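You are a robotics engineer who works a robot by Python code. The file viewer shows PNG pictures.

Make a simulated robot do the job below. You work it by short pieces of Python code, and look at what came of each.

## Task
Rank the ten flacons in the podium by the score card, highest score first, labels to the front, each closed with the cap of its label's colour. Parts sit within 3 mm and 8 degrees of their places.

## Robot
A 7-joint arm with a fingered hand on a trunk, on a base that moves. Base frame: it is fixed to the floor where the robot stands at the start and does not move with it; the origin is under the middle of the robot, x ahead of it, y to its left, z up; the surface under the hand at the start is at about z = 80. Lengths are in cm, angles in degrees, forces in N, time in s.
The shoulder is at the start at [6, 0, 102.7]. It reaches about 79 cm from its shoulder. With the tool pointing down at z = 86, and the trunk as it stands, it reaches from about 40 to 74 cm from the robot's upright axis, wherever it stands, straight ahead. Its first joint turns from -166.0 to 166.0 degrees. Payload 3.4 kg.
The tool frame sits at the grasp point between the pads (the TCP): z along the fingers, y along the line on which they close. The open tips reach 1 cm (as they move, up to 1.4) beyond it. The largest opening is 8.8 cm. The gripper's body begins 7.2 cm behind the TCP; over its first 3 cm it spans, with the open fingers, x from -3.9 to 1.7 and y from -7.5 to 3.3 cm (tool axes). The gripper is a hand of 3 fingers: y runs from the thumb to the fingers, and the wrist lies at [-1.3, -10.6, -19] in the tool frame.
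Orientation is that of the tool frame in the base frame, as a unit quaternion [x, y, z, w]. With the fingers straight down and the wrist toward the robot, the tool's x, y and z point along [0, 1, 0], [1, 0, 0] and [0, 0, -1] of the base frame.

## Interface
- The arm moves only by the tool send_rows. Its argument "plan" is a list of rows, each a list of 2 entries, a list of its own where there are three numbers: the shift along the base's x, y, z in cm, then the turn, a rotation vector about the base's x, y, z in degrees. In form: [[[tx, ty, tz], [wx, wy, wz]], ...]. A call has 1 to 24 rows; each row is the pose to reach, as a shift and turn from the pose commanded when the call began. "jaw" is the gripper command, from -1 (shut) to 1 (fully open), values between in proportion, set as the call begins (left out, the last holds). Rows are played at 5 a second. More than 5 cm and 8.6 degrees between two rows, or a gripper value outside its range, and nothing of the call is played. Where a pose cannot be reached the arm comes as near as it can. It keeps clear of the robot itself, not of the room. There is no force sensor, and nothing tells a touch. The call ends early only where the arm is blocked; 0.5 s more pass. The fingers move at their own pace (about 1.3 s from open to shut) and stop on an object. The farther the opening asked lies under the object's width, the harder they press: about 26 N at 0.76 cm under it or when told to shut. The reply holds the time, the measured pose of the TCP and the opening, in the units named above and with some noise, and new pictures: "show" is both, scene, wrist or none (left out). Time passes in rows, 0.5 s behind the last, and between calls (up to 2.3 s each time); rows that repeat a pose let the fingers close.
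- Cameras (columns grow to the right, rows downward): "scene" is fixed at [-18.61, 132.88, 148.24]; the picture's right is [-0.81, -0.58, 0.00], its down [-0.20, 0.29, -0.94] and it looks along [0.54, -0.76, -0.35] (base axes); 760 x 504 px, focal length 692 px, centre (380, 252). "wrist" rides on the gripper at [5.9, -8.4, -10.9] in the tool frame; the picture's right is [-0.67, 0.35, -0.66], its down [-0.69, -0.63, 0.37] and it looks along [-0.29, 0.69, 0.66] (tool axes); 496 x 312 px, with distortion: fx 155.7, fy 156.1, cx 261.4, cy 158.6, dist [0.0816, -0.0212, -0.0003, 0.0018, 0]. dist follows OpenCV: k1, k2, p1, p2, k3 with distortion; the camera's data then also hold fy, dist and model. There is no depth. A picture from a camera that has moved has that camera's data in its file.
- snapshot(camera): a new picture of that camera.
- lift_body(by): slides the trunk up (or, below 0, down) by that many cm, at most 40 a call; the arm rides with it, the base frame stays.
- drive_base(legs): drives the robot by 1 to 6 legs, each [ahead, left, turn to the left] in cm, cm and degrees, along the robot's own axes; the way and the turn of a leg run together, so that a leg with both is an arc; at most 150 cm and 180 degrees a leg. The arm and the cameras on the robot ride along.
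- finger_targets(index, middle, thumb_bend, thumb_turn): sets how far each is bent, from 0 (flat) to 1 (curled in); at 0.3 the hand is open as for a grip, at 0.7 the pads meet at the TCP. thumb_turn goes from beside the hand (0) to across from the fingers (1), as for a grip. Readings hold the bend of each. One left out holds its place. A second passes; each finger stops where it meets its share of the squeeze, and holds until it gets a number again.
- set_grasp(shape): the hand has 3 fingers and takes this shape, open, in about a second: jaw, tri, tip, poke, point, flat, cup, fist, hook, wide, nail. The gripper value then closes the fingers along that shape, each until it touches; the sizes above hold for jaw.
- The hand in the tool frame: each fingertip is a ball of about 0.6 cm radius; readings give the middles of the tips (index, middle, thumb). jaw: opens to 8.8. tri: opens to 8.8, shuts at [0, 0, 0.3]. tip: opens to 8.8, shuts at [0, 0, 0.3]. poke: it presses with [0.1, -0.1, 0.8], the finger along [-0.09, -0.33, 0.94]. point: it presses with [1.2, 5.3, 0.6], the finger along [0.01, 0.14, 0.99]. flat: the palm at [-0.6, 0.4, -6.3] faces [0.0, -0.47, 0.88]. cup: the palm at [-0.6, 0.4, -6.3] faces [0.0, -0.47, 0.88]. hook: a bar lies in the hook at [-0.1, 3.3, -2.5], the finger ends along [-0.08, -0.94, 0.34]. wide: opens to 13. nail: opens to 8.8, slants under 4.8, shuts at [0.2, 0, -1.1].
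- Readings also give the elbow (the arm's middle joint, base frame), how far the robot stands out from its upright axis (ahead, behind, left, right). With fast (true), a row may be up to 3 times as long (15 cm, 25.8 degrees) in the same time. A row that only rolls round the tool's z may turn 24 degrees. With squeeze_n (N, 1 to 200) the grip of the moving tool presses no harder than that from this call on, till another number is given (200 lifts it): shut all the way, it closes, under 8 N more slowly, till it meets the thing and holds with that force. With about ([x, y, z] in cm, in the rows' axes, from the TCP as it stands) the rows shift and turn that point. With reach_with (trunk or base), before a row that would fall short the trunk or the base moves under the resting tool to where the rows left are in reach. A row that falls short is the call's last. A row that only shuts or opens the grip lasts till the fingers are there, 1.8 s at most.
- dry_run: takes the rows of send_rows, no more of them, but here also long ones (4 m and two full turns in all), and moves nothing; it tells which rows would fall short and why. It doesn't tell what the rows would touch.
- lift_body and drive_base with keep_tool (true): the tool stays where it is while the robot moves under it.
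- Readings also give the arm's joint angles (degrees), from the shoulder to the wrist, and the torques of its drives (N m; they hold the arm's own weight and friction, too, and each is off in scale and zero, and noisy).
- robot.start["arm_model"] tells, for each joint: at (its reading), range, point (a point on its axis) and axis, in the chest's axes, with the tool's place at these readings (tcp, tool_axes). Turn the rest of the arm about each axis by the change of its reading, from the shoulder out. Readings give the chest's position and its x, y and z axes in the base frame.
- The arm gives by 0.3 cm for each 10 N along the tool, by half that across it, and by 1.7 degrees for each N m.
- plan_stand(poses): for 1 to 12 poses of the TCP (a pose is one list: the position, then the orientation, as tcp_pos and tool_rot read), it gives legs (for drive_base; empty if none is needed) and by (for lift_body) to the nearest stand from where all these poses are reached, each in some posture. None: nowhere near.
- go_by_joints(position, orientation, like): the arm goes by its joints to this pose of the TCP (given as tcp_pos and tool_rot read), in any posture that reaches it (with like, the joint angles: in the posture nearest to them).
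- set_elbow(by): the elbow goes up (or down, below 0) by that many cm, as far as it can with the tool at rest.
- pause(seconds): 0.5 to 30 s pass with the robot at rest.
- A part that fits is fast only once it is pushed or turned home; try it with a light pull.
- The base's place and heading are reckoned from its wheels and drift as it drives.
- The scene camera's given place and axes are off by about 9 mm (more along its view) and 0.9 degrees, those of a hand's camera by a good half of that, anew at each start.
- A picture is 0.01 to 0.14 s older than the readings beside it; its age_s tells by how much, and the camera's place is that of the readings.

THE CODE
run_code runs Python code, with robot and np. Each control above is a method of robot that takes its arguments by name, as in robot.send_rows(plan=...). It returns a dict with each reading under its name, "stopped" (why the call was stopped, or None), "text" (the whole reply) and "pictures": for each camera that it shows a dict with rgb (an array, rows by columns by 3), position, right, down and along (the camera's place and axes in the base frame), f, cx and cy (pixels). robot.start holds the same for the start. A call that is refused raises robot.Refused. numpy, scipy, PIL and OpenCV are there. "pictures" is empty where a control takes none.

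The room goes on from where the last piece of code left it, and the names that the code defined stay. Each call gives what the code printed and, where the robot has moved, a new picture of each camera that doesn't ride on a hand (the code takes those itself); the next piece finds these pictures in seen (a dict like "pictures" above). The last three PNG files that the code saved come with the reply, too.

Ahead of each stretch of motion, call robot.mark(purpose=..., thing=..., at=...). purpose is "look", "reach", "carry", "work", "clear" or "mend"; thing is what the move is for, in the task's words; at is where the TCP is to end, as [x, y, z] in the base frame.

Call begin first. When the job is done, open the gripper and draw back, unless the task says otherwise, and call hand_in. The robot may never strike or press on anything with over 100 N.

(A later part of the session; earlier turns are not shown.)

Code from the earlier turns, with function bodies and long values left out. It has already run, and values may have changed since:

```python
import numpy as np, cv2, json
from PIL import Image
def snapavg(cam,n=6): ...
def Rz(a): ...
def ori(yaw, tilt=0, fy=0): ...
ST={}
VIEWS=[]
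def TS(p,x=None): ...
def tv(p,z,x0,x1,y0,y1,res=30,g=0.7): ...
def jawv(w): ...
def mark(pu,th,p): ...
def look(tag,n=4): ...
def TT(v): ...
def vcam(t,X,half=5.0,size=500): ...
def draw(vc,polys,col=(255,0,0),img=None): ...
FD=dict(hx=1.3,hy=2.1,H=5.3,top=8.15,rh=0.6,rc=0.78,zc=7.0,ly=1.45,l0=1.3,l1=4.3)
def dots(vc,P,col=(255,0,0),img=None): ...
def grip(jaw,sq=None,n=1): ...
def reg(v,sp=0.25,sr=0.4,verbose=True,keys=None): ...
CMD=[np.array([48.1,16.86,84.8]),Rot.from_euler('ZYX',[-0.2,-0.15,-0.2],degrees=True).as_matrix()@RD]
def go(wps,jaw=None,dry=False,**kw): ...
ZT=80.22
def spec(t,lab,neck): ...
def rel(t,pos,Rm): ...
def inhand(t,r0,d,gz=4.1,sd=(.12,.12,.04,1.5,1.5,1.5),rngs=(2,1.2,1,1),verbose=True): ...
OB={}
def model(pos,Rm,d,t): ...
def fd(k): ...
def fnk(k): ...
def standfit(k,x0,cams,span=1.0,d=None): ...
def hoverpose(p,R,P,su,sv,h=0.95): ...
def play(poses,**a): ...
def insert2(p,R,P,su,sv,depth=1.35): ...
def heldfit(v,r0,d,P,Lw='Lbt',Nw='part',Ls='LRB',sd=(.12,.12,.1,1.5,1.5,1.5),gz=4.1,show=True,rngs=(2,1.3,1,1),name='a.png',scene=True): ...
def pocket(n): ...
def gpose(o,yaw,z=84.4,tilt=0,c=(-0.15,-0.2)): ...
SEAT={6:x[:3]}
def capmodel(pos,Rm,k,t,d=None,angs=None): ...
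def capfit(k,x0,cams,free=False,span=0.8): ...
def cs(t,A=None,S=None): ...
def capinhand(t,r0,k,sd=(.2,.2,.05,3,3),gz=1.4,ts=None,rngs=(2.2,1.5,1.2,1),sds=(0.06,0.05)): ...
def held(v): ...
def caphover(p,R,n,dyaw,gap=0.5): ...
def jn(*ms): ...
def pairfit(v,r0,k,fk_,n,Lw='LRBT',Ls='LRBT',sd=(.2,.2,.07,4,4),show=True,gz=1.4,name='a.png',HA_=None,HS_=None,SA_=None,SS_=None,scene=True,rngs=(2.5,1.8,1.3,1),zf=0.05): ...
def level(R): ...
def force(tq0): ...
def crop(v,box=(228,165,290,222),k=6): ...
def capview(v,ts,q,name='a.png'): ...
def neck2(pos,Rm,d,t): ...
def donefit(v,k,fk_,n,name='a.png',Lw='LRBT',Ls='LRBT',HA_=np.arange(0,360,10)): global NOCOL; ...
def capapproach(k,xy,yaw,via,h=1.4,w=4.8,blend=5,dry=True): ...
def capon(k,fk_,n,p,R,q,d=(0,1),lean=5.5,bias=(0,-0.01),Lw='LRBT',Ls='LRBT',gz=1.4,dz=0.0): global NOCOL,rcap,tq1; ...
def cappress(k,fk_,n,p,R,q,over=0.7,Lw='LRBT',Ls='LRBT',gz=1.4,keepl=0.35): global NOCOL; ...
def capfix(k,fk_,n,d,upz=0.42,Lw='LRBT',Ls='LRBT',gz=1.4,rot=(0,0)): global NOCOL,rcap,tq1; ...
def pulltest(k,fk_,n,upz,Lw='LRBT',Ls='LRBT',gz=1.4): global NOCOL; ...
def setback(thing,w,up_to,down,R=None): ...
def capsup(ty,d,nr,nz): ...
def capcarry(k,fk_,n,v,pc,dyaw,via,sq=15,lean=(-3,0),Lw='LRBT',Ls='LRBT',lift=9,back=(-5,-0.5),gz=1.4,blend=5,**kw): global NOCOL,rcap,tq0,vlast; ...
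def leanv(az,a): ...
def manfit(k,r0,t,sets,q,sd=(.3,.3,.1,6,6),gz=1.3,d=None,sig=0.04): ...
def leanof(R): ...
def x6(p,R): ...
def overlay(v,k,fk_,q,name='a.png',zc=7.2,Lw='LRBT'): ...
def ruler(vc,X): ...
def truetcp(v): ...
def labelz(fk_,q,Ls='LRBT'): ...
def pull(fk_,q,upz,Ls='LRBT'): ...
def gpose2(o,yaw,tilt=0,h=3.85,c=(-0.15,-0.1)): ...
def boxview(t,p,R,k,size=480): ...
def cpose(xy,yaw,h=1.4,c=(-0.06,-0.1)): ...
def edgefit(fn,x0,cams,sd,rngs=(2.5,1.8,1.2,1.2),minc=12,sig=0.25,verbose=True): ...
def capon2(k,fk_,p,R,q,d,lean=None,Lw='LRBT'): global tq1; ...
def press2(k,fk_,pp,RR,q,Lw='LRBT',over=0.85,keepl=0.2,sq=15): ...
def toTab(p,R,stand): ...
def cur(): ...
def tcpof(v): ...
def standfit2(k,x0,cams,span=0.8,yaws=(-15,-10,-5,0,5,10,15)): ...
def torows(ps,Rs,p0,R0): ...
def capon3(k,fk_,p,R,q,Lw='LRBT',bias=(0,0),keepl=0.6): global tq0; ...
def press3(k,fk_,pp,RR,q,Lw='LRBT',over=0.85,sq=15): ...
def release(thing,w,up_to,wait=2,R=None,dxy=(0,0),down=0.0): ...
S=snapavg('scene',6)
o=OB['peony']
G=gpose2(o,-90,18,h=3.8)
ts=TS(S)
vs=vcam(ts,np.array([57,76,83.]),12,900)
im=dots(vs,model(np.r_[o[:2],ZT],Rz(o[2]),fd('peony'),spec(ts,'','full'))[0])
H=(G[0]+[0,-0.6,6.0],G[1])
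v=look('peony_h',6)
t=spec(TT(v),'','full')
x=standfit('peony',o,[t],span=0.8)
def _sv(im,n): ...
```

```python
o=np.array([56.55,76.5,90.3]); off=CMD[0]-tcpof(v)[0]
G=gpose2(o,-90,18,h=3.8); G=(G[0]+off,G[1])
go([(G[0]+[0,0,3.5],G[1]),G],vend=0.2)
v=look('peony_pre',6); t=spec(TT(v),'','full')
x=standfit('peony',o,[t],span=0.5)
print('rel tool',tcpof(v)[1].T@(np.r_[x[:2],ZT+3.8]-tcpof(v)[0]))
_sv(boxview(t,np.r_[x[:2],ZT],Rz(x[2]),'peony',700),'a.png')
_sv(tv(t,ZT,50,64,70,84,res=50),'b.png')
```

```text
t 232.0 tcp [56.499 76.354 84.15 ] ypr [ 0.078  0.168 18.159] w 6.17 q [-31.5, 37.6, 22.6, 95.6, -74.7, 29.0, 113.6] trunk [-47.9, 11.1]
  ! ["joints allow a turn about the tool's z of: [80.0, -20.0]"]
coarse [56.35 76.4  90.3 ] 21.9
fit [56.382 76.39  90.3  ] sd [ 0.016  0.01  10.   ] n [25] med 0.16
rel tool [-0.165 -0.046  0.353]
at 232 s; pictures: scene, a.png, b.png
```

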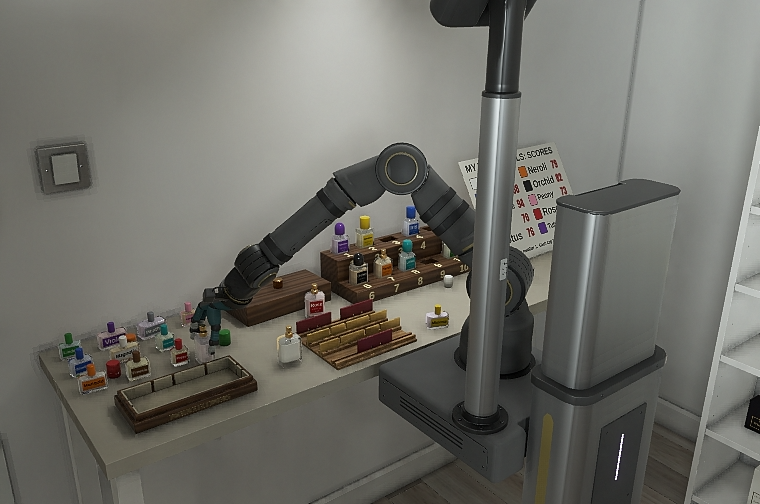

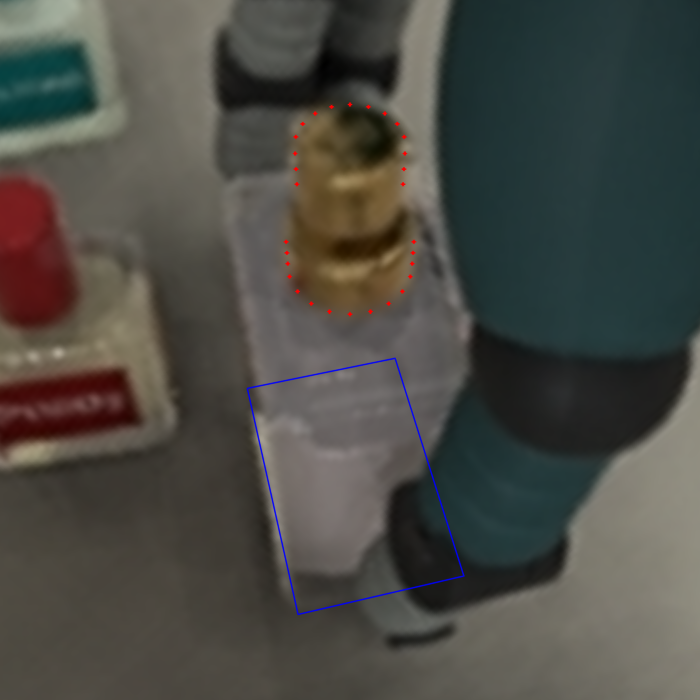

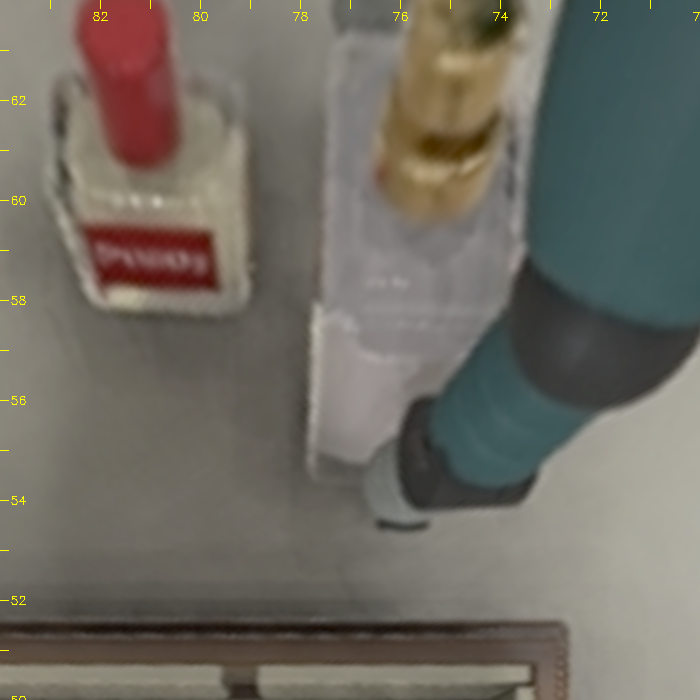

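```python
pf=np.r_[x[:2],ZT]; Rf=Rz(89.8)
r=rel(t,pf,Rf); pcmd=pf+CMD[0]-tcpof(v)[0]
grip(-1,14)
vg=look('peony_grip',6); tg=spec(TT(vg),'','full')
pg,Rg=inhand(tg,r,fd('peony'),gz=3.8,sd=(.15,.15,.04,1,1,1))
print(pg-pf,x6(pg,Rg))
_sv(boxview(tg,pg,Rg,'peony',700),'a.png')
r=rel(tg,pg,Rg); pcmd=pcmd+pg-pf
P=pocket(9); su,sv=-1,1
h=hoverpose(pcmd,Rg,P,su,sv); print(P,h[0])
R0g=CMD[1].copy()
wps=[(CMD[0]+[0,-0.5,9.5],None),(np.array([56,50,96.0]),Rz(-40)@R0g),(np.array([57.5,19,94.5]),Rz(-85)@R0g),(h[0]+[-1.0,0,4.0],h[1]),(h[0]+[0,0,1.5],None),h]
go(wps,dry=True)
```

```text
t 233.8 tcp [56.502 76.344 84.14 ] ypr [ 0.088  0.236 18.068] w 3.54 q [-31.5, 37.6, 22.5, 95.6, -74.8, 29.0, 113.7] trunk [-47.9, 11.1]
  ! ["joints allow a turn about the tool's z of: [80.0, -20.0]"]
  tips [[0.51, 2.18, 0.33], [-0.83, 2.13, 0.33], [0.01, -2.63, 0.19]] bend [0.56, 0.56, 0.55, 1.0]
fit [-0.049 -0.02   0.004 -0.089 -0.109 -0.   ] sd [0.048 0.033 0.037 0.641 0.872 1.   ] n [23] med 0.19
[-0.031 -0.023 -0.009] [56.35  76.367 80.211 -0.121 -0.151 89.821]
[64.216 11.88  83.784] [63.866 11.983 88.901]
21 rows; every row is in reach
at 234 s; pictures: scene, a.png
```

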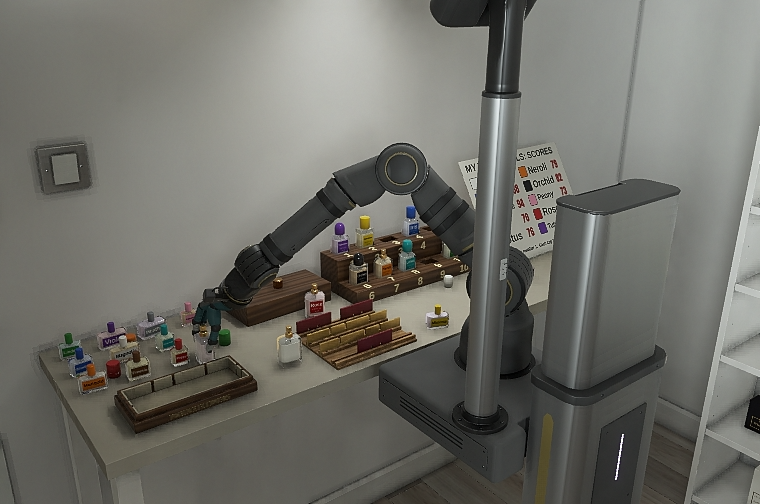

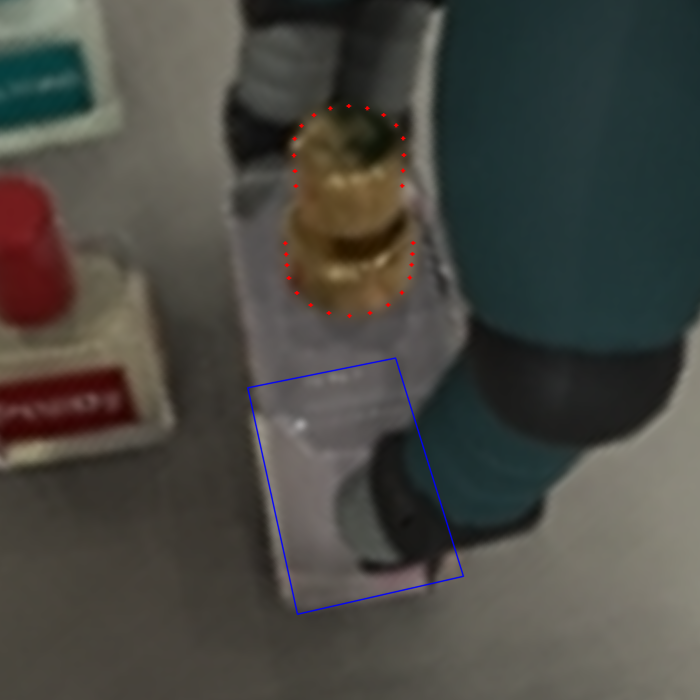

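```python
for w_ in VIEWS:
    if any(s in w_['tag'] for s in ('lotus','lily','neroli','peony','orchid')): print(w_['tag'],w_['rd']['width'],w_['rd']['fingertips'])
print(FD)
```

```text
orchid_hover 6.39 [[0.54, 3.82, 0.3], [-1.04, 3.97, 0.27], [0.0, -3.91, 0.18]]
orchid_pre 6.39 [[0.54, 3.82, 0.3], [-1.04, 3.97, 0.27], [0.0, -3.91, 0.18]]
orchid_grip 3.72 [[0.57, 2.42, 0.32], [-0.84, 2.52, 0.37], [0.03, -2.5, 0.24]]
orchid_over 3.57 [[0.62, 2.42, 0.26], [-0.98, 2.46, 0.31], [0.03, -2.5, 0.24]]
orchid_in 3.54 [[0.62, 2.42, 0.26], [-0.9, 2.47, 0.27], [0.03, -2.5, 0.24]]
orchid_done 6.35 [[0.5, 3.64, 0.42], [-0.96, 3.74, 0.23], [-0.01, -3.79, 0.25]]
lotus_hover 6.62 [[0.54, 3.76, 0.31], [-0.92, 3.78, 0.27], [0.01, -4.0, 0.35]]
lotus_pre 6.62 [[0.54, 3.76, 0.31], [-0.92, 3.78, 0.27], [0.01, -4.0, 0.35]]
lotus_grip 3.59 [[0.49, 2.21, 0.29], [-0.88, 2.16, 0.32], [-0.05, -2.78, 0.26]]
lotus_over 3.48 [[0.53, 2.07, 0.3], [-0.98, 2.11, 0.28], [0.16, -2.78, 0.33]]
lotus_in 3.48 [[0.53, 2.07, 0.3], [-0.98, 2.11, 0.28], [0.16, -2.78, 0.33]]
lotus_done 6.25 [[0.57, 3.71, 0.32], [-0.88, 3.67, 0.4], [-0.03, -3.83, 0.35]]
neroli_hover 6.6 [[0.54, 3.78, 0.27], [-1.02, 3.88, 0.41], [-0.03, -3.88, 0.25]]
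neroli_pre 6.6 [[0.54, 3.78, 0.27], [-1.02, 3.88, 0.41], [-0.03, -3.88, 0.25]]
neroli_grip 3.63 [[0.54, 2.13, 0.27], [-0.96, 2.21, 0.34], [0.03, -2.74, 0.19]]
neroli_over 3.44 [[0.45, 2.19, 0.25], [-1.05, 2.22, 0.34], [0.03, -2.74, 0.19]]
neroli_in 3.44 [[0.45, 2.19, 0.25], [-0.94, 2.11, 0.28], [0.03, -2.74, 0.19]]
neroli_done 5.54 [[0.42, 3.34, 0.45], [-0.93, 3.3, 0.41], [0.04, -3.56, 0.28]]
lily_hover 6.54 [[0.47, 3.78, 0.38], [-0.89, 3.79, 0.4], [-0.01, -3.93, 0.26]]
lily_pre 6.54 [[0.47, 3.78, 0.38], [-0.89, 3.79, 0.4], [-0.01, -3.93, 0.26]]
lily_grip 3.64 [[0.54, 2.23, 0.33], [-0.86, 2.16, 0.27], [0.02, -2.76, 0.18]]
lily_over 3.55 [[0.51, 2.16, 0.27], [-0.89, 2.15, 0.33], [0.04, -2.67, 0.19]]
lily_in 3.52 [[0.53, 2.25, 0.37], [-0.89, 2.15, 0.33], [0.14, -2.71, 0.21]]
lily_done 6.0 [[0.46, 3.64, 0.32], [-0.95, 3.57, 0.35], [0.07, -3.66, 0.27]]
peony_h 6.17 [[0.49, 3.58, 0.4], [-0.88, 3.63, 0.34], [-0.06, -3.63, 0.25]]
peony_pre 6.17 [[0.49, 3.58, 0.4], [-0.88, 3.63, 0.34], [-0.06, -3.63, 0.25]]
peony_grip 3.54 [[0.51, 2.18, 0.33], [-0.83, 2.13, 0.33], [0.01, -2.63, 0.19]]
{'hx': np.float64(1.3632220202066478), 'hy': 2.1, 'H': 5.3, 'top': np.float64(7.79544996414214), 'rh': np.float64(0.593744844384025), 'rc': np.float64(0.7619558739860339), 'zc': 7.0, 'ly': np.float64(1.484861795961734), 'l0': np.float64(1.5188866309344151), 'l1': np.float64(4.294607252946898), 'zb': np.float64(5.712117428920793)}
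at 234 s; pictures: none, as the robot has not moved
```

```python
mark('carry','Peony flacon',h[0]-[0,0,2.3])
go(wps,blend=5); print(ST['elbow'],ST['fingertips'])
v=look('peony_over',6); reg(v)
p,R=heldfit(v,r,fd('peony'),P,Lw='',Nw='full',Ls='LRBT',sd=(.15,.15,.15,1,1,1),gz=3.8)
```

```text
t 239.4 tcp [64.153 11.717 88.8  ] ypr [-89.752  -3.688  25.189] w 3.45 q [14.6, 24.3, -5.4, 107.6, -70.6, 29.9, 137.1] trunk [-47.9, 11.1]
  ! ["joints allow a turn about the tool's z of: [120.0, -20.0]"]
[39.36, 21.32, 122.99] [[0.55, 2.08, 0.28], [-0.99, 2.11, 0.28], [0.12, -2.83, 0.38]]
peony_over jit [-0.038  0.384 -0.069  0.026  0.034  0.072] sd [0.081 0.041 0.067 0.214 0.381 0.099] ['t3', 't4', 't5'] rms 0.38
fit [ 0.051  0.19   0.125  1.005  0.059 -0.307 -0.058  0.001] sd [0.029 0.045 0.044 0.739 0.526 0.905 0.042 0.035] n [28, 33] med 0.19
foot [0.348 0.129 1.086] rot [-3.022 -6.845 -0.019]
at 239 s; pictures: scene, a.png
```

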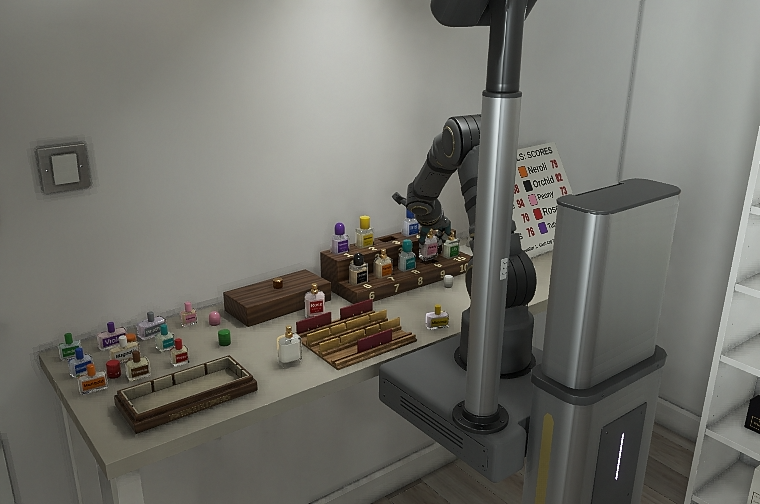

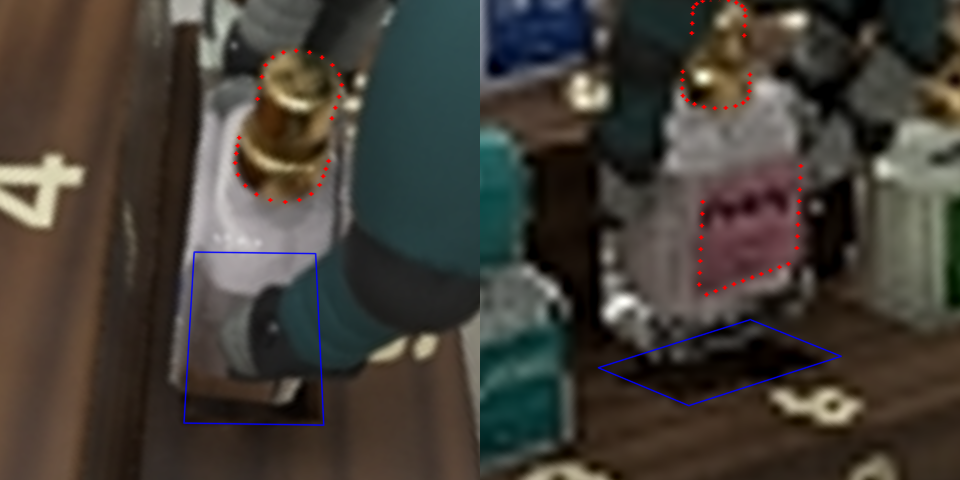

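```python
r=rel(TT(v),p,R); tq0=np.array(ST['joint torques'])
insert2(p,R,P+[-0.04,0.03,0],su,sv)
print('F',force(tq0),ST['fingertips'])
v=look('peony_in',6); reg(v)
p,R=heldfit(v,r,fd('peony'),P,Lw='',Nw='full',Ls='LRBT',sd=(.15,.15,.15,1,1,1),gz=3.8)
```

```text
t 241.7 tcp [64.232 11.427 86.46 ] ypr [-89.457  -0.822  18.378] w 3.4 q [18.6, 29.3, -1.3, 101.4, -59.6, 33.8, 123.0] trunk [-47.9, 11.1]
  ! ["joints allow a turn about the tool's z of: [110.0, -20.0]"]
F [ 1.108 -2.674 -1.113] [[0.55, 2.08, 0.28], [-0.86, 2.1, 0.28], [-0.19, -2.75, 0.21]]
peony_in jit [-0.058  0.32   0.005 -0.048  0.027  0.145] sd [0.069 0.042 0.081 0.277 0.387 0.103] ['t3', 't4', 't5'] rms 1.46
fit [-0.037 -0.013 -0.026 -0.165 -0.334  0.275 -0.019 -0.015] sd [0.029 0.039 0.04  0.672 0.525 0.859 0.041 0.035] n [27, 35] med 0.14
foot [-0.004  0.114 -1.307] rot [-0.268 -0.514  0.346]
at 242 s; pictures: scene, a.png
```

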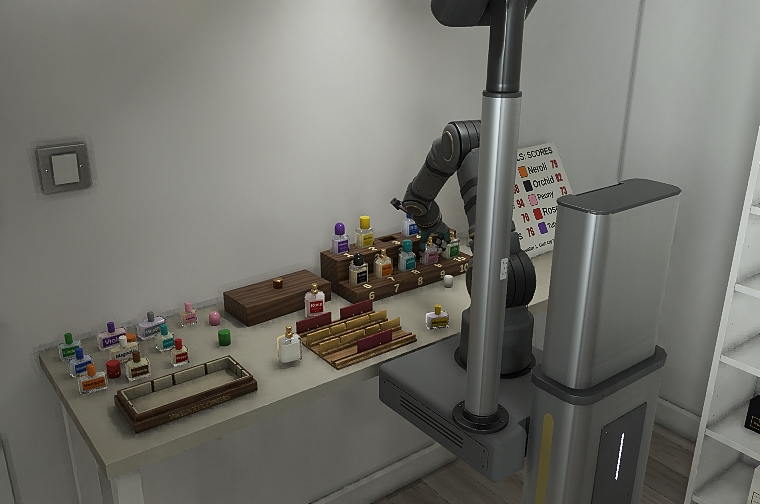

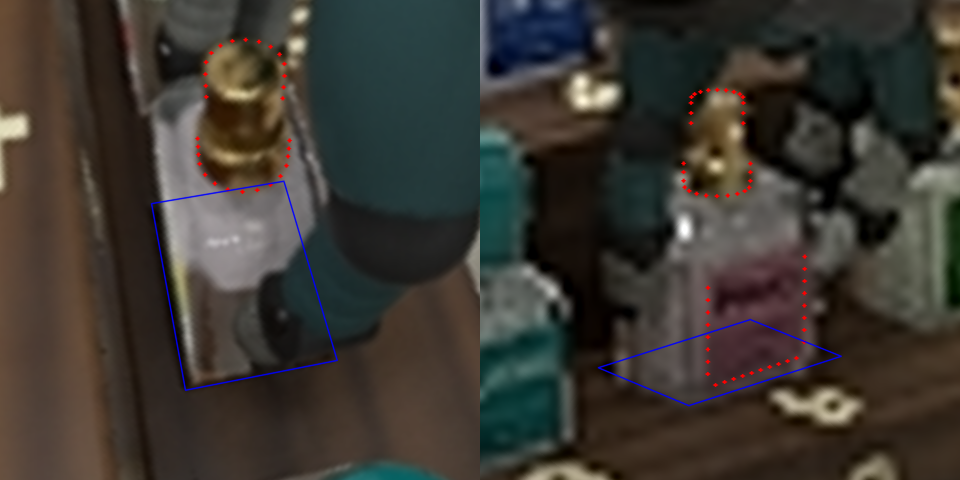

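```python
SEAT[9]=np.r_[p[:2],P[2]-1.35]; print(SEAT)
o=OB['rose']
ts=TS(snapavg('scene',6))
x=standfit2('rose',o,[spec(ts,'LRBT','full')],span=0.4,yaws=(-9,9)); print(x)
vs=vcam(ts,np.r_[o[:2],83.],8,800)
im=dots(vs,model(np.r_[x[:2],ZT],Rz(x[2]),fd('rose'),spec(ts,'LRBT','full'))[0])
im=draw(vs,[np.array([[64.6,42,84.3],[64.6,62,84.3]]),np.array([[64.6,42,ZT],[64.6,62,ZT]])],(0,255,255),im)
_sv(im,'a.png')
print([w_['tag'] for w_ in VIEWS][-60:])
```

```text
{6: array([64.204, 33.957, 82.445]), 2: array([71.932, 26.53 , 87.816]), 4: array([72.016, 11.8  , 87.816]), 1: array([72.08 , 33.89 , 87.816]), 8: array([64.161, 19.35 , 82.434]), 7: array([64.329, 26.548, 82.434]), 10: array([64.254,  4.516, 82.434]), 9: array([64.212, 11.994, 82.434])}
coarse [ 60.684  48.473 -16.753] 31.6
coarse [ 60.584  48.373 -21.253] 32.0
fit [ 60.565  48.42  -20.165] sd [0.039 0.033 1.281] n [66] med 0.14
[ 60.565  48.42  -20.165]
['blue_press2', 'blue_pull', 'blue_done', 'yellow_pre', 'yellow_over', 'yellow_on', 'yellow_fix', 'yellow_press', 'yellow_pull', 'yellow_done', 'black_pre', 'black_grip', 'black_over', 'black_over2', 'black_mid', 'black_on', 'black_on2', 'black_ease', 'black_free', 'black_regrip', 'black_press', 'black_done', 'lotus_hover', 'lotus_pre', 'lotus_grip', 'lotus_over', 'lotus_in', 'lotus_done', 'teal_pre', 'teal_grip', 'teal_over', 'teal_on', 'teal_slack', 'teal_press', 'teal_done', 'A_raised', 'B_first', 'neroli_hover', 'neroli_pre', 'neroli_grip', 'neroli_over', 'neroli_in', 'neroli_done', 'lily_hover', 'lily_pre', 'lily_grip', 'lily_over', 'lily_in', 'lily_done', 'purple_pre', 'purple_grip', 'purple_over', 'purple_on', 'purple_press', 'purple_done', 'peony_h', 'peony_pre', 'peony_grip', 'peony_over', 'peony_in']
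at 242 s; pictures: a.png
```

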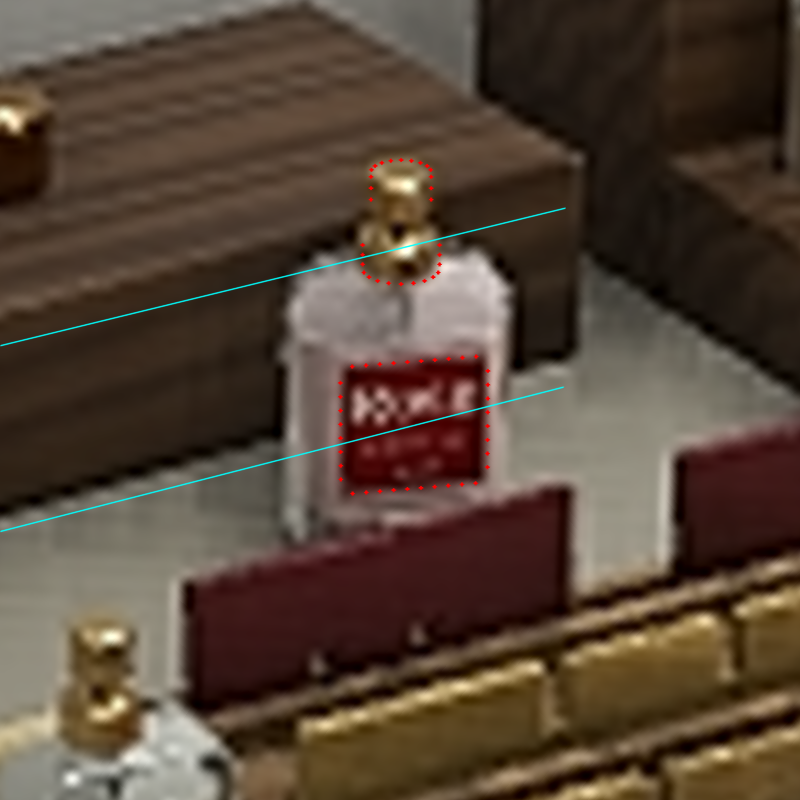

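```python
o=np.array([60.6,48.42,-19.0]); G=gpose(o,0,z=84.45); offg=np.array([-0.15,0,-0.15])
H=(G[0]+offg+[0,0,6.0],G[1])
wps=[(CMD[0]+[0,0,6.3],None),(np.array([59,22,95.0]),ori(-65,10)),(np.array([59,42,94.0]),G[1]),H]
go(wps+[(G[0]+offg,None)],dry=True)
release('Peony flacon',5.2,92.3)
vd=look('peony_done',6)
mark('reach','Rose flacon',G[0])
go(wps[1:],blend=5); print(ST['elbow'])
v=look('rose_hover',6); reg(v); t=spec(TT(v),'Lbt','part')
x=standfit2('rose',o,[t],span=0.5,yaws=(-9,9)); print('off',CMD[0]-tcpof(v)[0])
_sv(boxview(t,np.r_[x[:2],ZT],Rz(x[2]),'rose',700),'a.png')
_sv(tv(t,ZT+4.4,52,70,40,58,res=40),'b.png')
```

```text
16 rows; every row is in reach
t 244.3 tcp [64.164 11.511 92.16 ] ypr [-89.456  -0.806  18.49 ] w 5.2 q [21.2, 22.9, 1.7, 99.0, -51.3, 39.5, 111.6] trunk [-47.9, 11.1]
  ! ["joints allow a turn about the tool's z of: [90.0, -40.0]"]
t 247.6 tcp [60.883 48.397 90.22 ] ypr [-19.155   0.102   0.052] w 5.2 q [-4.8, 13.2, 20.5, 114.7, -54.1, 36.4, 83.3] trunk [-47.9, 11.1]
  ! ["joints allow a turn about the tool's z of: [130.0, -20.0]"]
[36.76, 28.19, 125.22]
rose_hover jit [-0.029  0.031 -0.006 -0.145  0.027  0.198] sd [0.141 0.153 0.188 0.169 0.359 0.125] ['t7', 't8', 't9'] rms 0.16
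coarse [ 60.6   48.42 -19.  ] 33.1
coarse [ 60.6   48.42 -17.5 ] 34.0
fit [ 60.572  48.441 -17.17 ] sd [0.013 0.015 0.623] n [34] med 0.08
off [-0.09   0.162 -0.017]
at 248 s; pictures: scene, a.png, b.png
```

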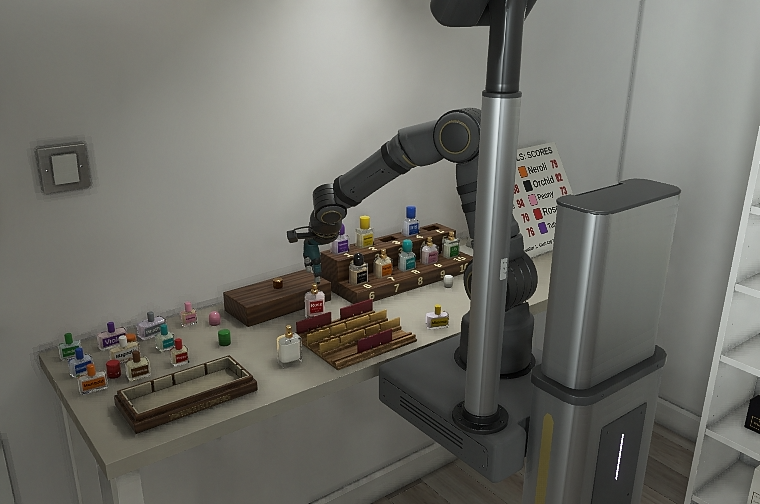

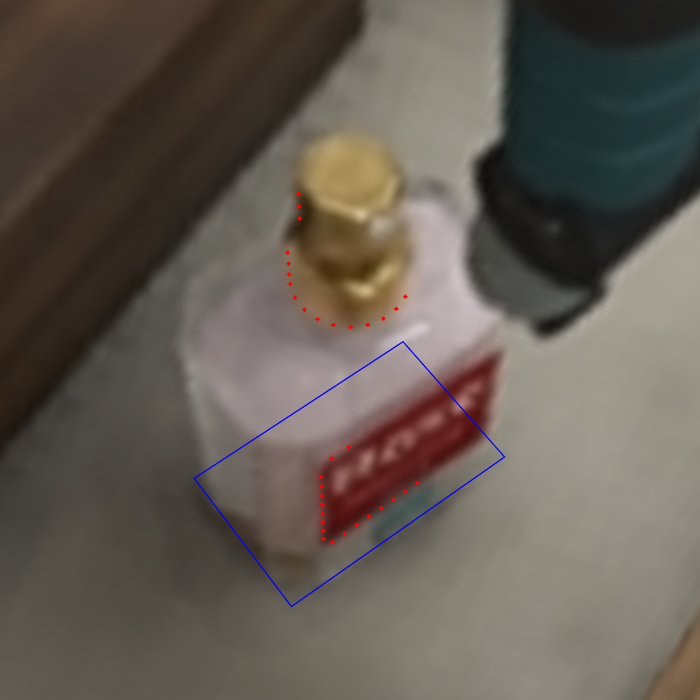

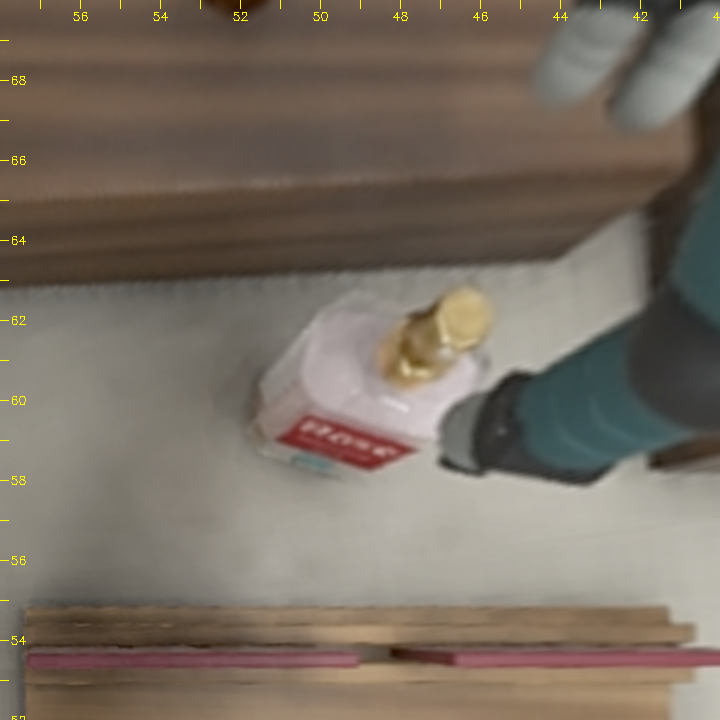

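```python
o=x.copy(); off=CMD[0]-tcpof(v)[0]
G=gpose(o,0,z=84.45); G=(G[0]+off,G[1])
go([(G[0]+[0,0,3.5],G[1]),G],vend=0.2)
v=look('rose_pre',6); t=spec(TT(v),'Lbt','part')
x=standfit('rose',o,[t],span=0.4)
print('rel tool',tcpof(v)[1].T@(np.r_[x[:2],ZT+4.2]-tcpof(v)[0]))
_sv(boxview(t,np.r_[x[:2],ZT],Rz(x[2]),'rose',700),'a.png')
```

```text
t 248.9 tcp [61.017 48.574 84.27 ] ypr [-17.618   0.      0.   ] w 5.2 q [-6.3, 21.4, 19.0, 117.0, -70.4, 31.6, 99.1] trunk [-47.9, 11.1]
  ! ["joints allow a turn about the tool's z of: [140.0, -30.0]"]
coarse [ 60.672  48.441 -17.17 ] 29.9
fit [ 60.671  48.393 -17.778] sd [0.014 0.017 0.592] n [32] med 0.1
rel tool [-0.319 -0.304 -0.011]
at 249 s; pictures: scene, a.png
```

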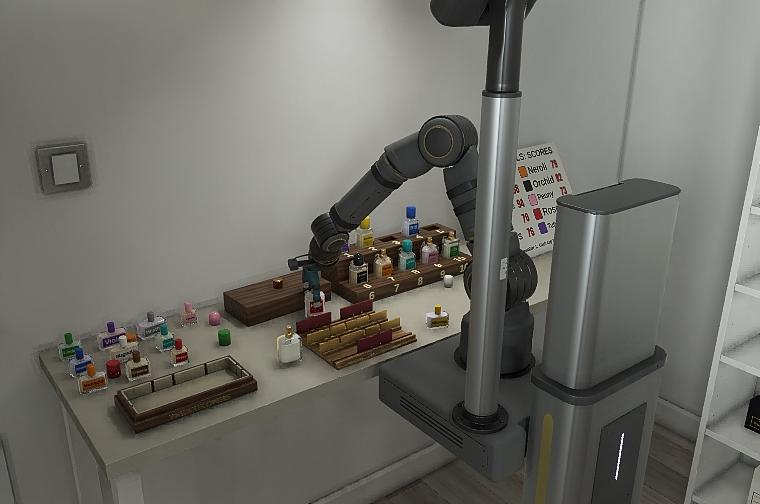

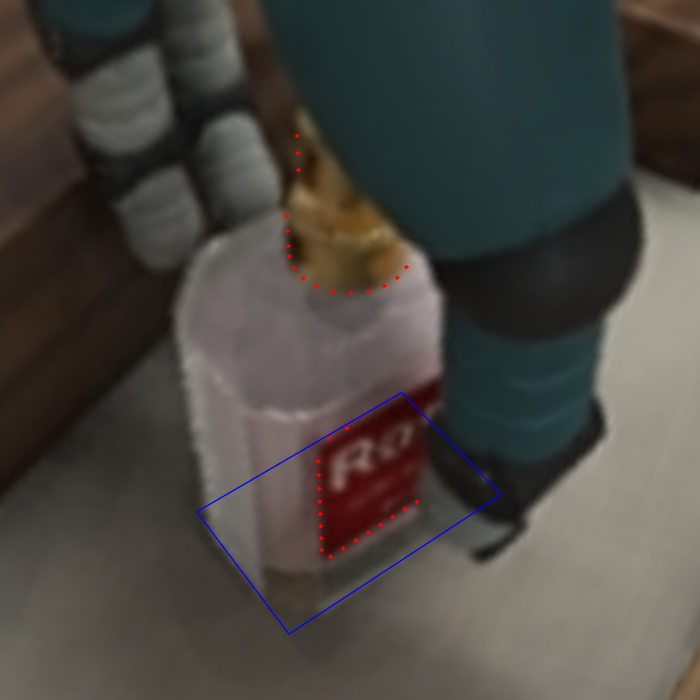

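```python
pf=np.r_[x[:2],ZT]; Rf=Rz(x[2])
r=rel(t,pf,Rf); pcmd=pf+CMD[0]-tcpof(v)[0]
grip(-1,14)
vg=look('rose_grip',6); tg=spec(TT(vg),'Lbt','part')
pg,Rg=inhand(tg,r,fd('rose'))
print(pg-pf,x6(pg,Rg))
_sv(boxview(tg,pg,Rg,'rose',600),'b.png')
r=rel(tg,pg,Rg); pcmd=pcmd+pg-pf
P=pocket(3); su,sv=-1,1
h=hoverpose(pcmd,Rg,P,su,sv); print(P,h[0])
wps=[(CMD[0]+[-0.3,0,9.0],None),(np.array([60.5,40,98.0]),None),(np.array([63,20.5,98.5]),h[1]),(h[0]+[-0.5,0,3.2],None),(h[0]+[0,0,1.3],None),h]
go(wps,dry=True)
```

```text
t 250.8 tcp [61.008 48.571 84.25 ] ypr [-17.618   0.      0.   ] w 2.0 q [-6.4, 21.4, 18.9, 117.0, -70.4, 31.5, 99.1] trunk [-47.9, 11.1]
  ! ["joints allow a turn about the tool's z of: [140.0, -30.0]"]
  tips [[0.51, 1.4, 0.3], [-0.96, 1.4, 0.44], [0.02, -2.04, 0.27]] bend [0.63, 0.62, 0.58, 1.0]
fit [-0.013  0.043  0.001  2.06   1.621 -1.123] sd [0.024 0.033 0.038 0.749 0.43  0.967] n [22] med 0.09
[-0.137  0.191 -0.016] [ 60.534  48.583  80.204   2.078   1.607 -18.887]
[71.984 19.23  89.166] [71.895 19.721 94.308]
13 rows; every row is in reach
at 251 s; pictures: scene, b.png
```

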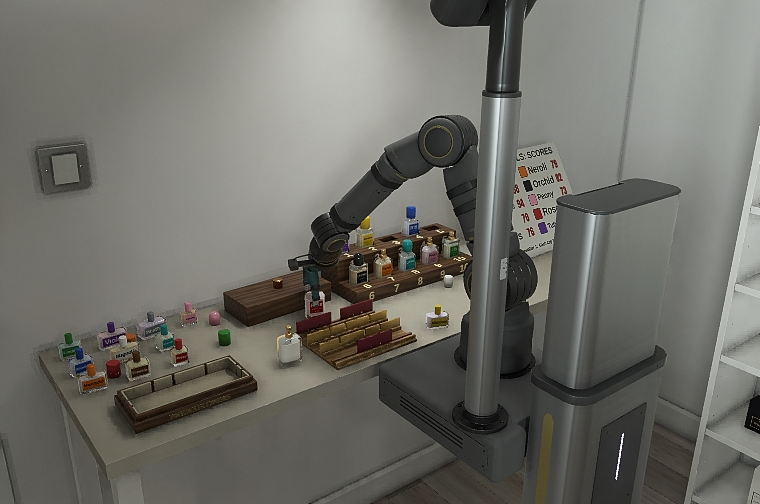

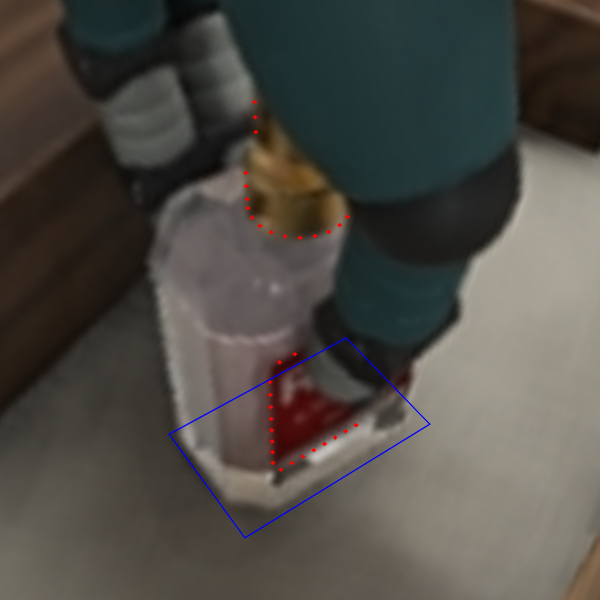

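```python
mark('carry','Rose flacon',h[0]-[0,0,2.3])
go(wps,blend=5); print(ST['elbow'],ST['fingertips'])
v=look('rose_over',6); reg(v)
p,R=heldfit(v,r,fd('rose'),P,sd=(.15,.15,.12,2,2,2))
```

```text
t 254.0 tcp [72.062 19.371 94.36 ] ypr [ 1.808 -9.207 -5.735] w 1.84 q [25.2, 26.7, 4.0, 90.1, 31.1, 21.2, -50.3] trunk [-47.9, 11.1]
  ! ["joints allow a turn about the tool's z of: [120.0, -70.0]"]
[38.61, 19.07, 122.17] [[0.6, 1.34, 0.36], [-0.94, 1.44, 0.32], [0.02, -2.04, 0.27]]
rose_over jit [-0.046  0.158 -0.081  0.018  0.399  0.411] sd [0.109 0.058 0.045 0.187 0.385 0.085] ['t2', 'f2', 't3', 'f3', 't4'] rms 0.87
fit [ 0.008  0.008  0.047 -1.58  -2.021  0.908  0.001 -0.016] sd [0.054 0.039 0.058 0.528 0.407 0.902 0.027 0.034] n [34, 26] med 0.1
foot [ 0.377 -0.246  1.052] rot [-5.507 -8.683  1.113]
at 254 s; pictures: scene, a.png
```

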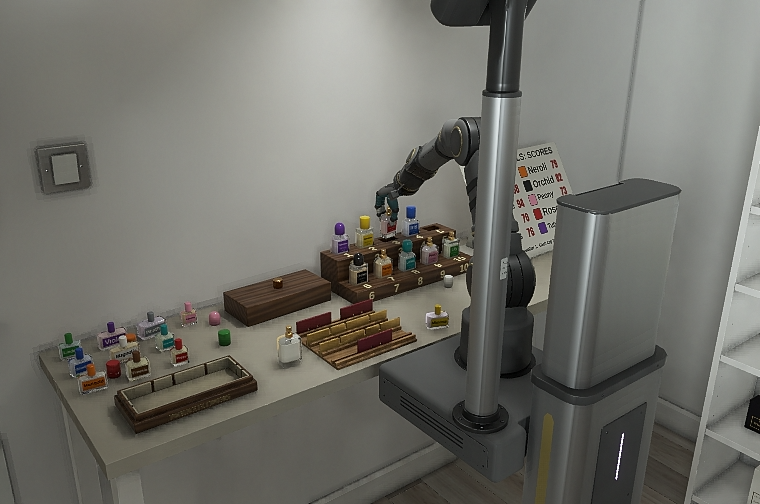

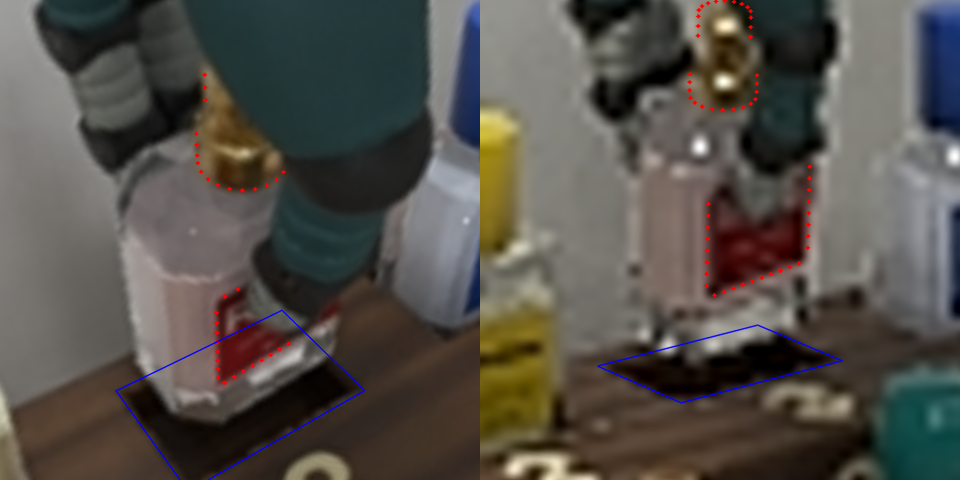

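```python
r=rel(TT(v),p,R); tq0=np.array(ST['joint torques'])
insert2(p,R,P,su,sv)
print('F',force(tq0),ST['fingertips'])
v=look('rose_in',6); reg(v)
p,R=heldfit(v,r,fd('rose'),P)
```

```text
t 256.2 tcp [72.435 19.35  92.01 ] ypr [ 0.52  -0.436 -0.182] w 1.81 q [21.5, 34.6, -1.7, 78.9, 26.4, 34.2, -40.5] trunk [-47.9, 11.1]
  ! ["joints allow a turn about the tool's z of: [100.0, -50.0]"]
F [ 1.05   0.32  -0.825] [[0.34, 1.23, 0.34], [-0.92, 1.39, 0.43], [0.02, -2.04, 0.27]]
rose_in jit [-0.032  0.148  0.035  0.149  0.006  0.365] sd [0.094 0.105 0.079 0.351 0.37  0.133] ['t2', 't3', 't4'] rms 2.02
fit [ 0.006 -0.004 -0.016  1.331 -0.07   0.145 -0.011  0.005] sd [0.036 0.029 0.054 0.568 0.386 0.742 0.026 0.034] n [33, 26] med 0.11
foot [ 0.006  0.064 -1.292] rot [ 1.467 -0.286  0.435]
at 256 s; pictures: scene, a.png
```

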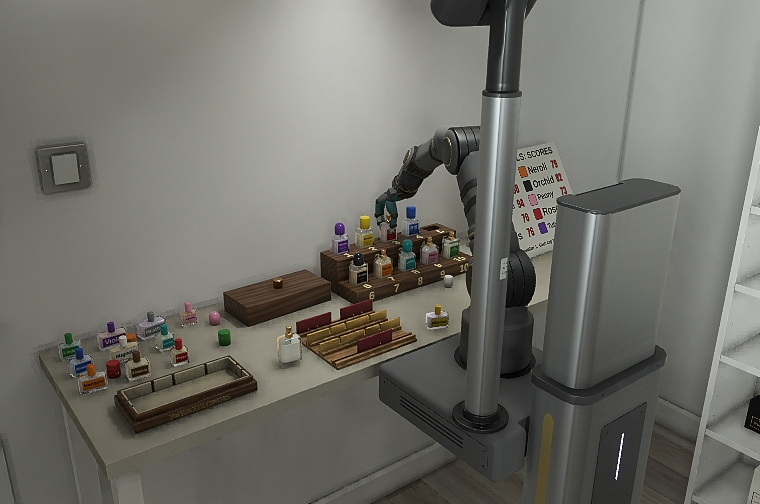

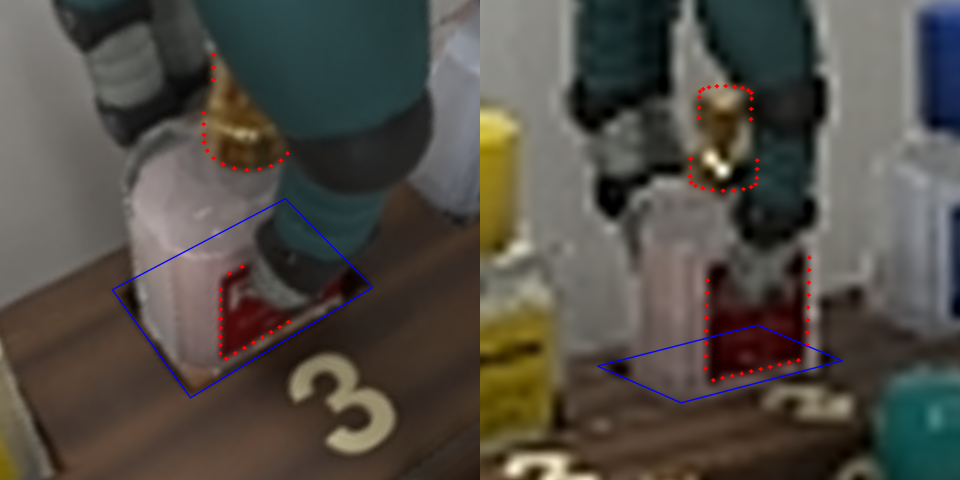

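```python
SEAT[3]=np.r_[p[:2]-[0,0.05],P[2]-1.35]
o=np.array([46.25,63.15,180.])
VW={w_['tag']:w_ for w_ in VIEWS}
ims=[]
for tg_ in ['lily_hover','lily_pre','neroli_hover','rose_hover']:
    t=spec(TT(VW[tg_]),'','full'); ims.append(boxview(t,np.r_[o[:2],ZT],Rz(o[2]),'gard',400))
ts=spec(TS(snapavg('scene',6)),'','full')
x=standfit('gard',o,[ts],span=0.4)
_sv(np.hstack(ims),'a.png'); _sv(boxview(ts,np.r_[x[:2],ZT],Rz(x[2]),'gard',700),'b.png')
G=gpose2(o,-90,18,h=3.8); print(G)
H=(G[0]+[0,0,6.2],G[1])
wps=[(CMD[0]+[0,0,6],None),(np.array([63,26,99.0]),ori(10)),(np.array([50,55,96.0]),Rz(-15)@G[1]),H]
go(wps+[G],dry=True)
```

```text
coarse [ 46.15  63.25 180.  ] 26.5
fit [ 46.181  63.318 180.   ] sd [ 0.06  0.04 10.  ] n [29] med 0.28
(array([46.2  , 63.25 , 84.352]), array([[-0.951, -0.   , -0.309],
       [-0.   ,  1.   ,  0.   ],
       [ 0.309,  0.   , -0.951]]))
19 rows; every row is in reach
at 256 s; pictures: scene, a.png, b.png
```

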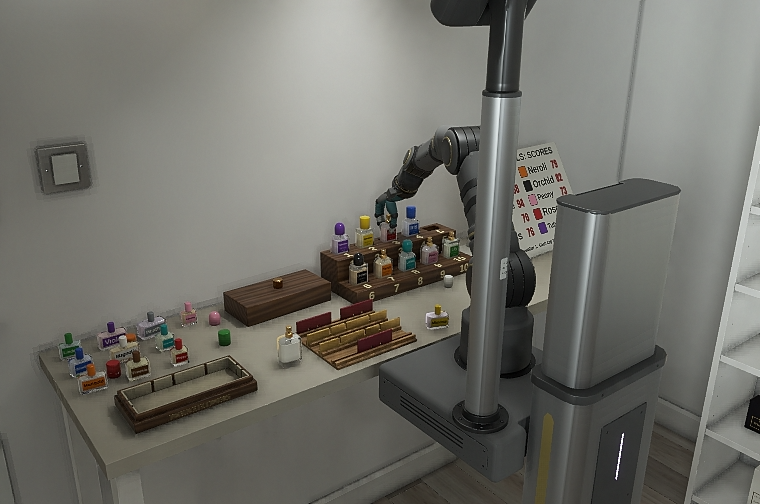

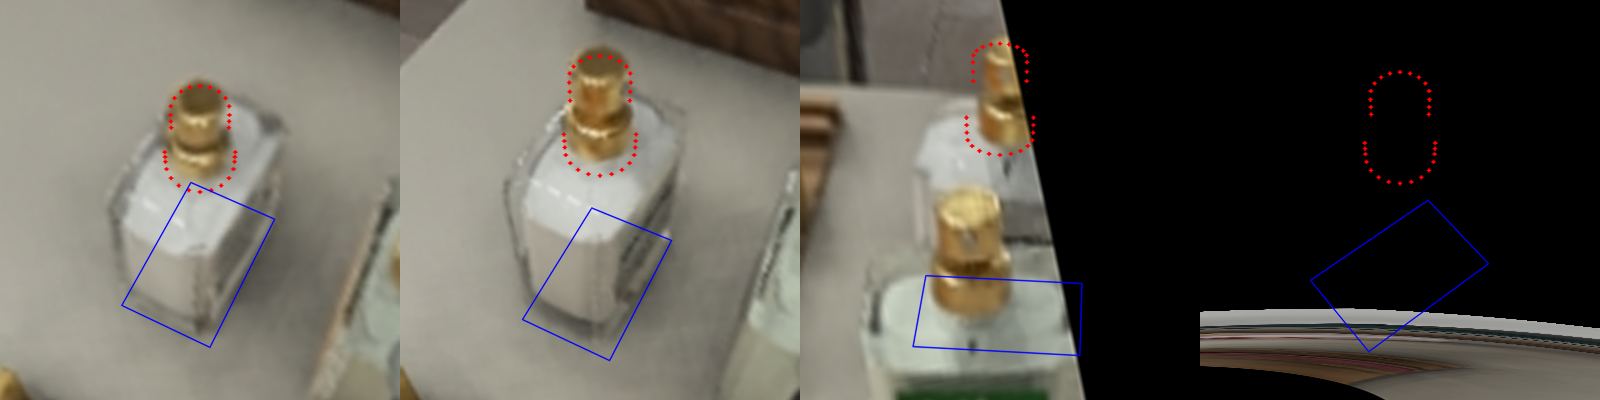

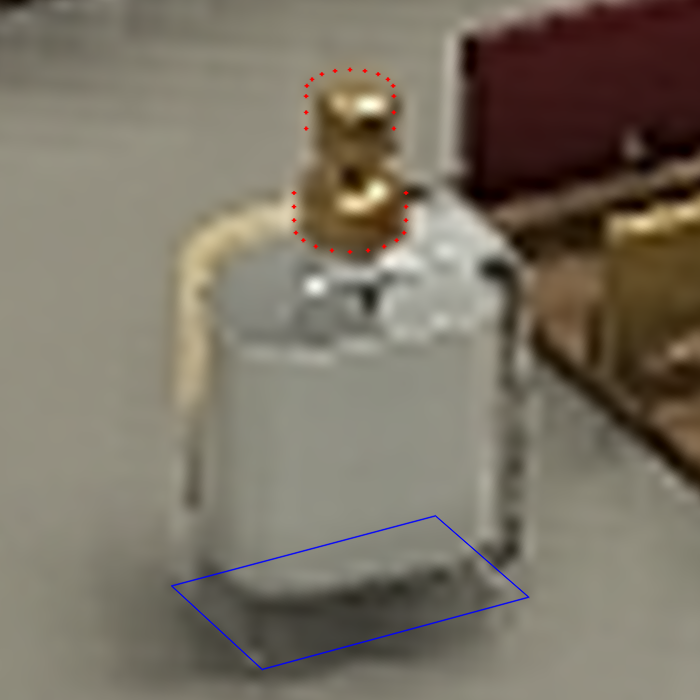

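```python
o=np.array([46.22,63.25,179.]); G=gpose2(o,-90,18,h=3.8); offg=np.array([-0.2,0.1,-0.1]); H=(G[0]+offg+[0,0,6.2],G[1])
release('Rose flacon',6.3,97.8)
vd=look('rose_done',6)
mark('reach','Gardenia flacon',G[0])
wps=[(np.array([62,25,99.5]),ori(10)),(np.array([49,56,96.0]),Rz(-12)@G[1]),H]
go(wps,blend=6); print(ST['elbow'])
v=look('gard_hover',6); t=spec(TT(v),'','full')
x=standfit('gard',o,[t],span=0.7); print('off',CMD[0]-tcpof(v)[0])
_sv(boxview(t,np.r_[x[:2],ZT],Rz(x[2]),'gard',700),'a.png')
_sv(tv(t,ZT+5.3,38,54,54,72,res=45),'b.png')
```

```text
t 259.0 tcp [72.142 19.385 97.69 ] ypr [ 0.52  -0.436 -0.182] w 6.71 q [20.0, 31.2, -3.9, 73.3, 23.4, 42.7, -35.6] trunk [-47.9, 11.1]
  ! ["joints allow a turn about the tool's z of: [90.0, -50.0]"]
t 262.9 tcp [46.302 63.35  90.44 ] ypr [88.958  0.237 18.257] w 6.71 q [-3.2, 21.9, 24.9, 106.5, 38.5, 56.4, -79.0] trunk [-47.9, 11.1]
  ! ["joints allow a turn about the tool's z of: [190.0, -100.0]"]
[40.42, 27.77, 123.79]
coarse [ 46.02  63.45 179.  ] 22.4
fit [ 45.995  63.501 179.   ] sd [ 0.014  0.02  10.   ] n [25] med 0.23
off [-0.153  0.138 -0.042]
at 263 s; pictures: scene, a.png, b.png
```

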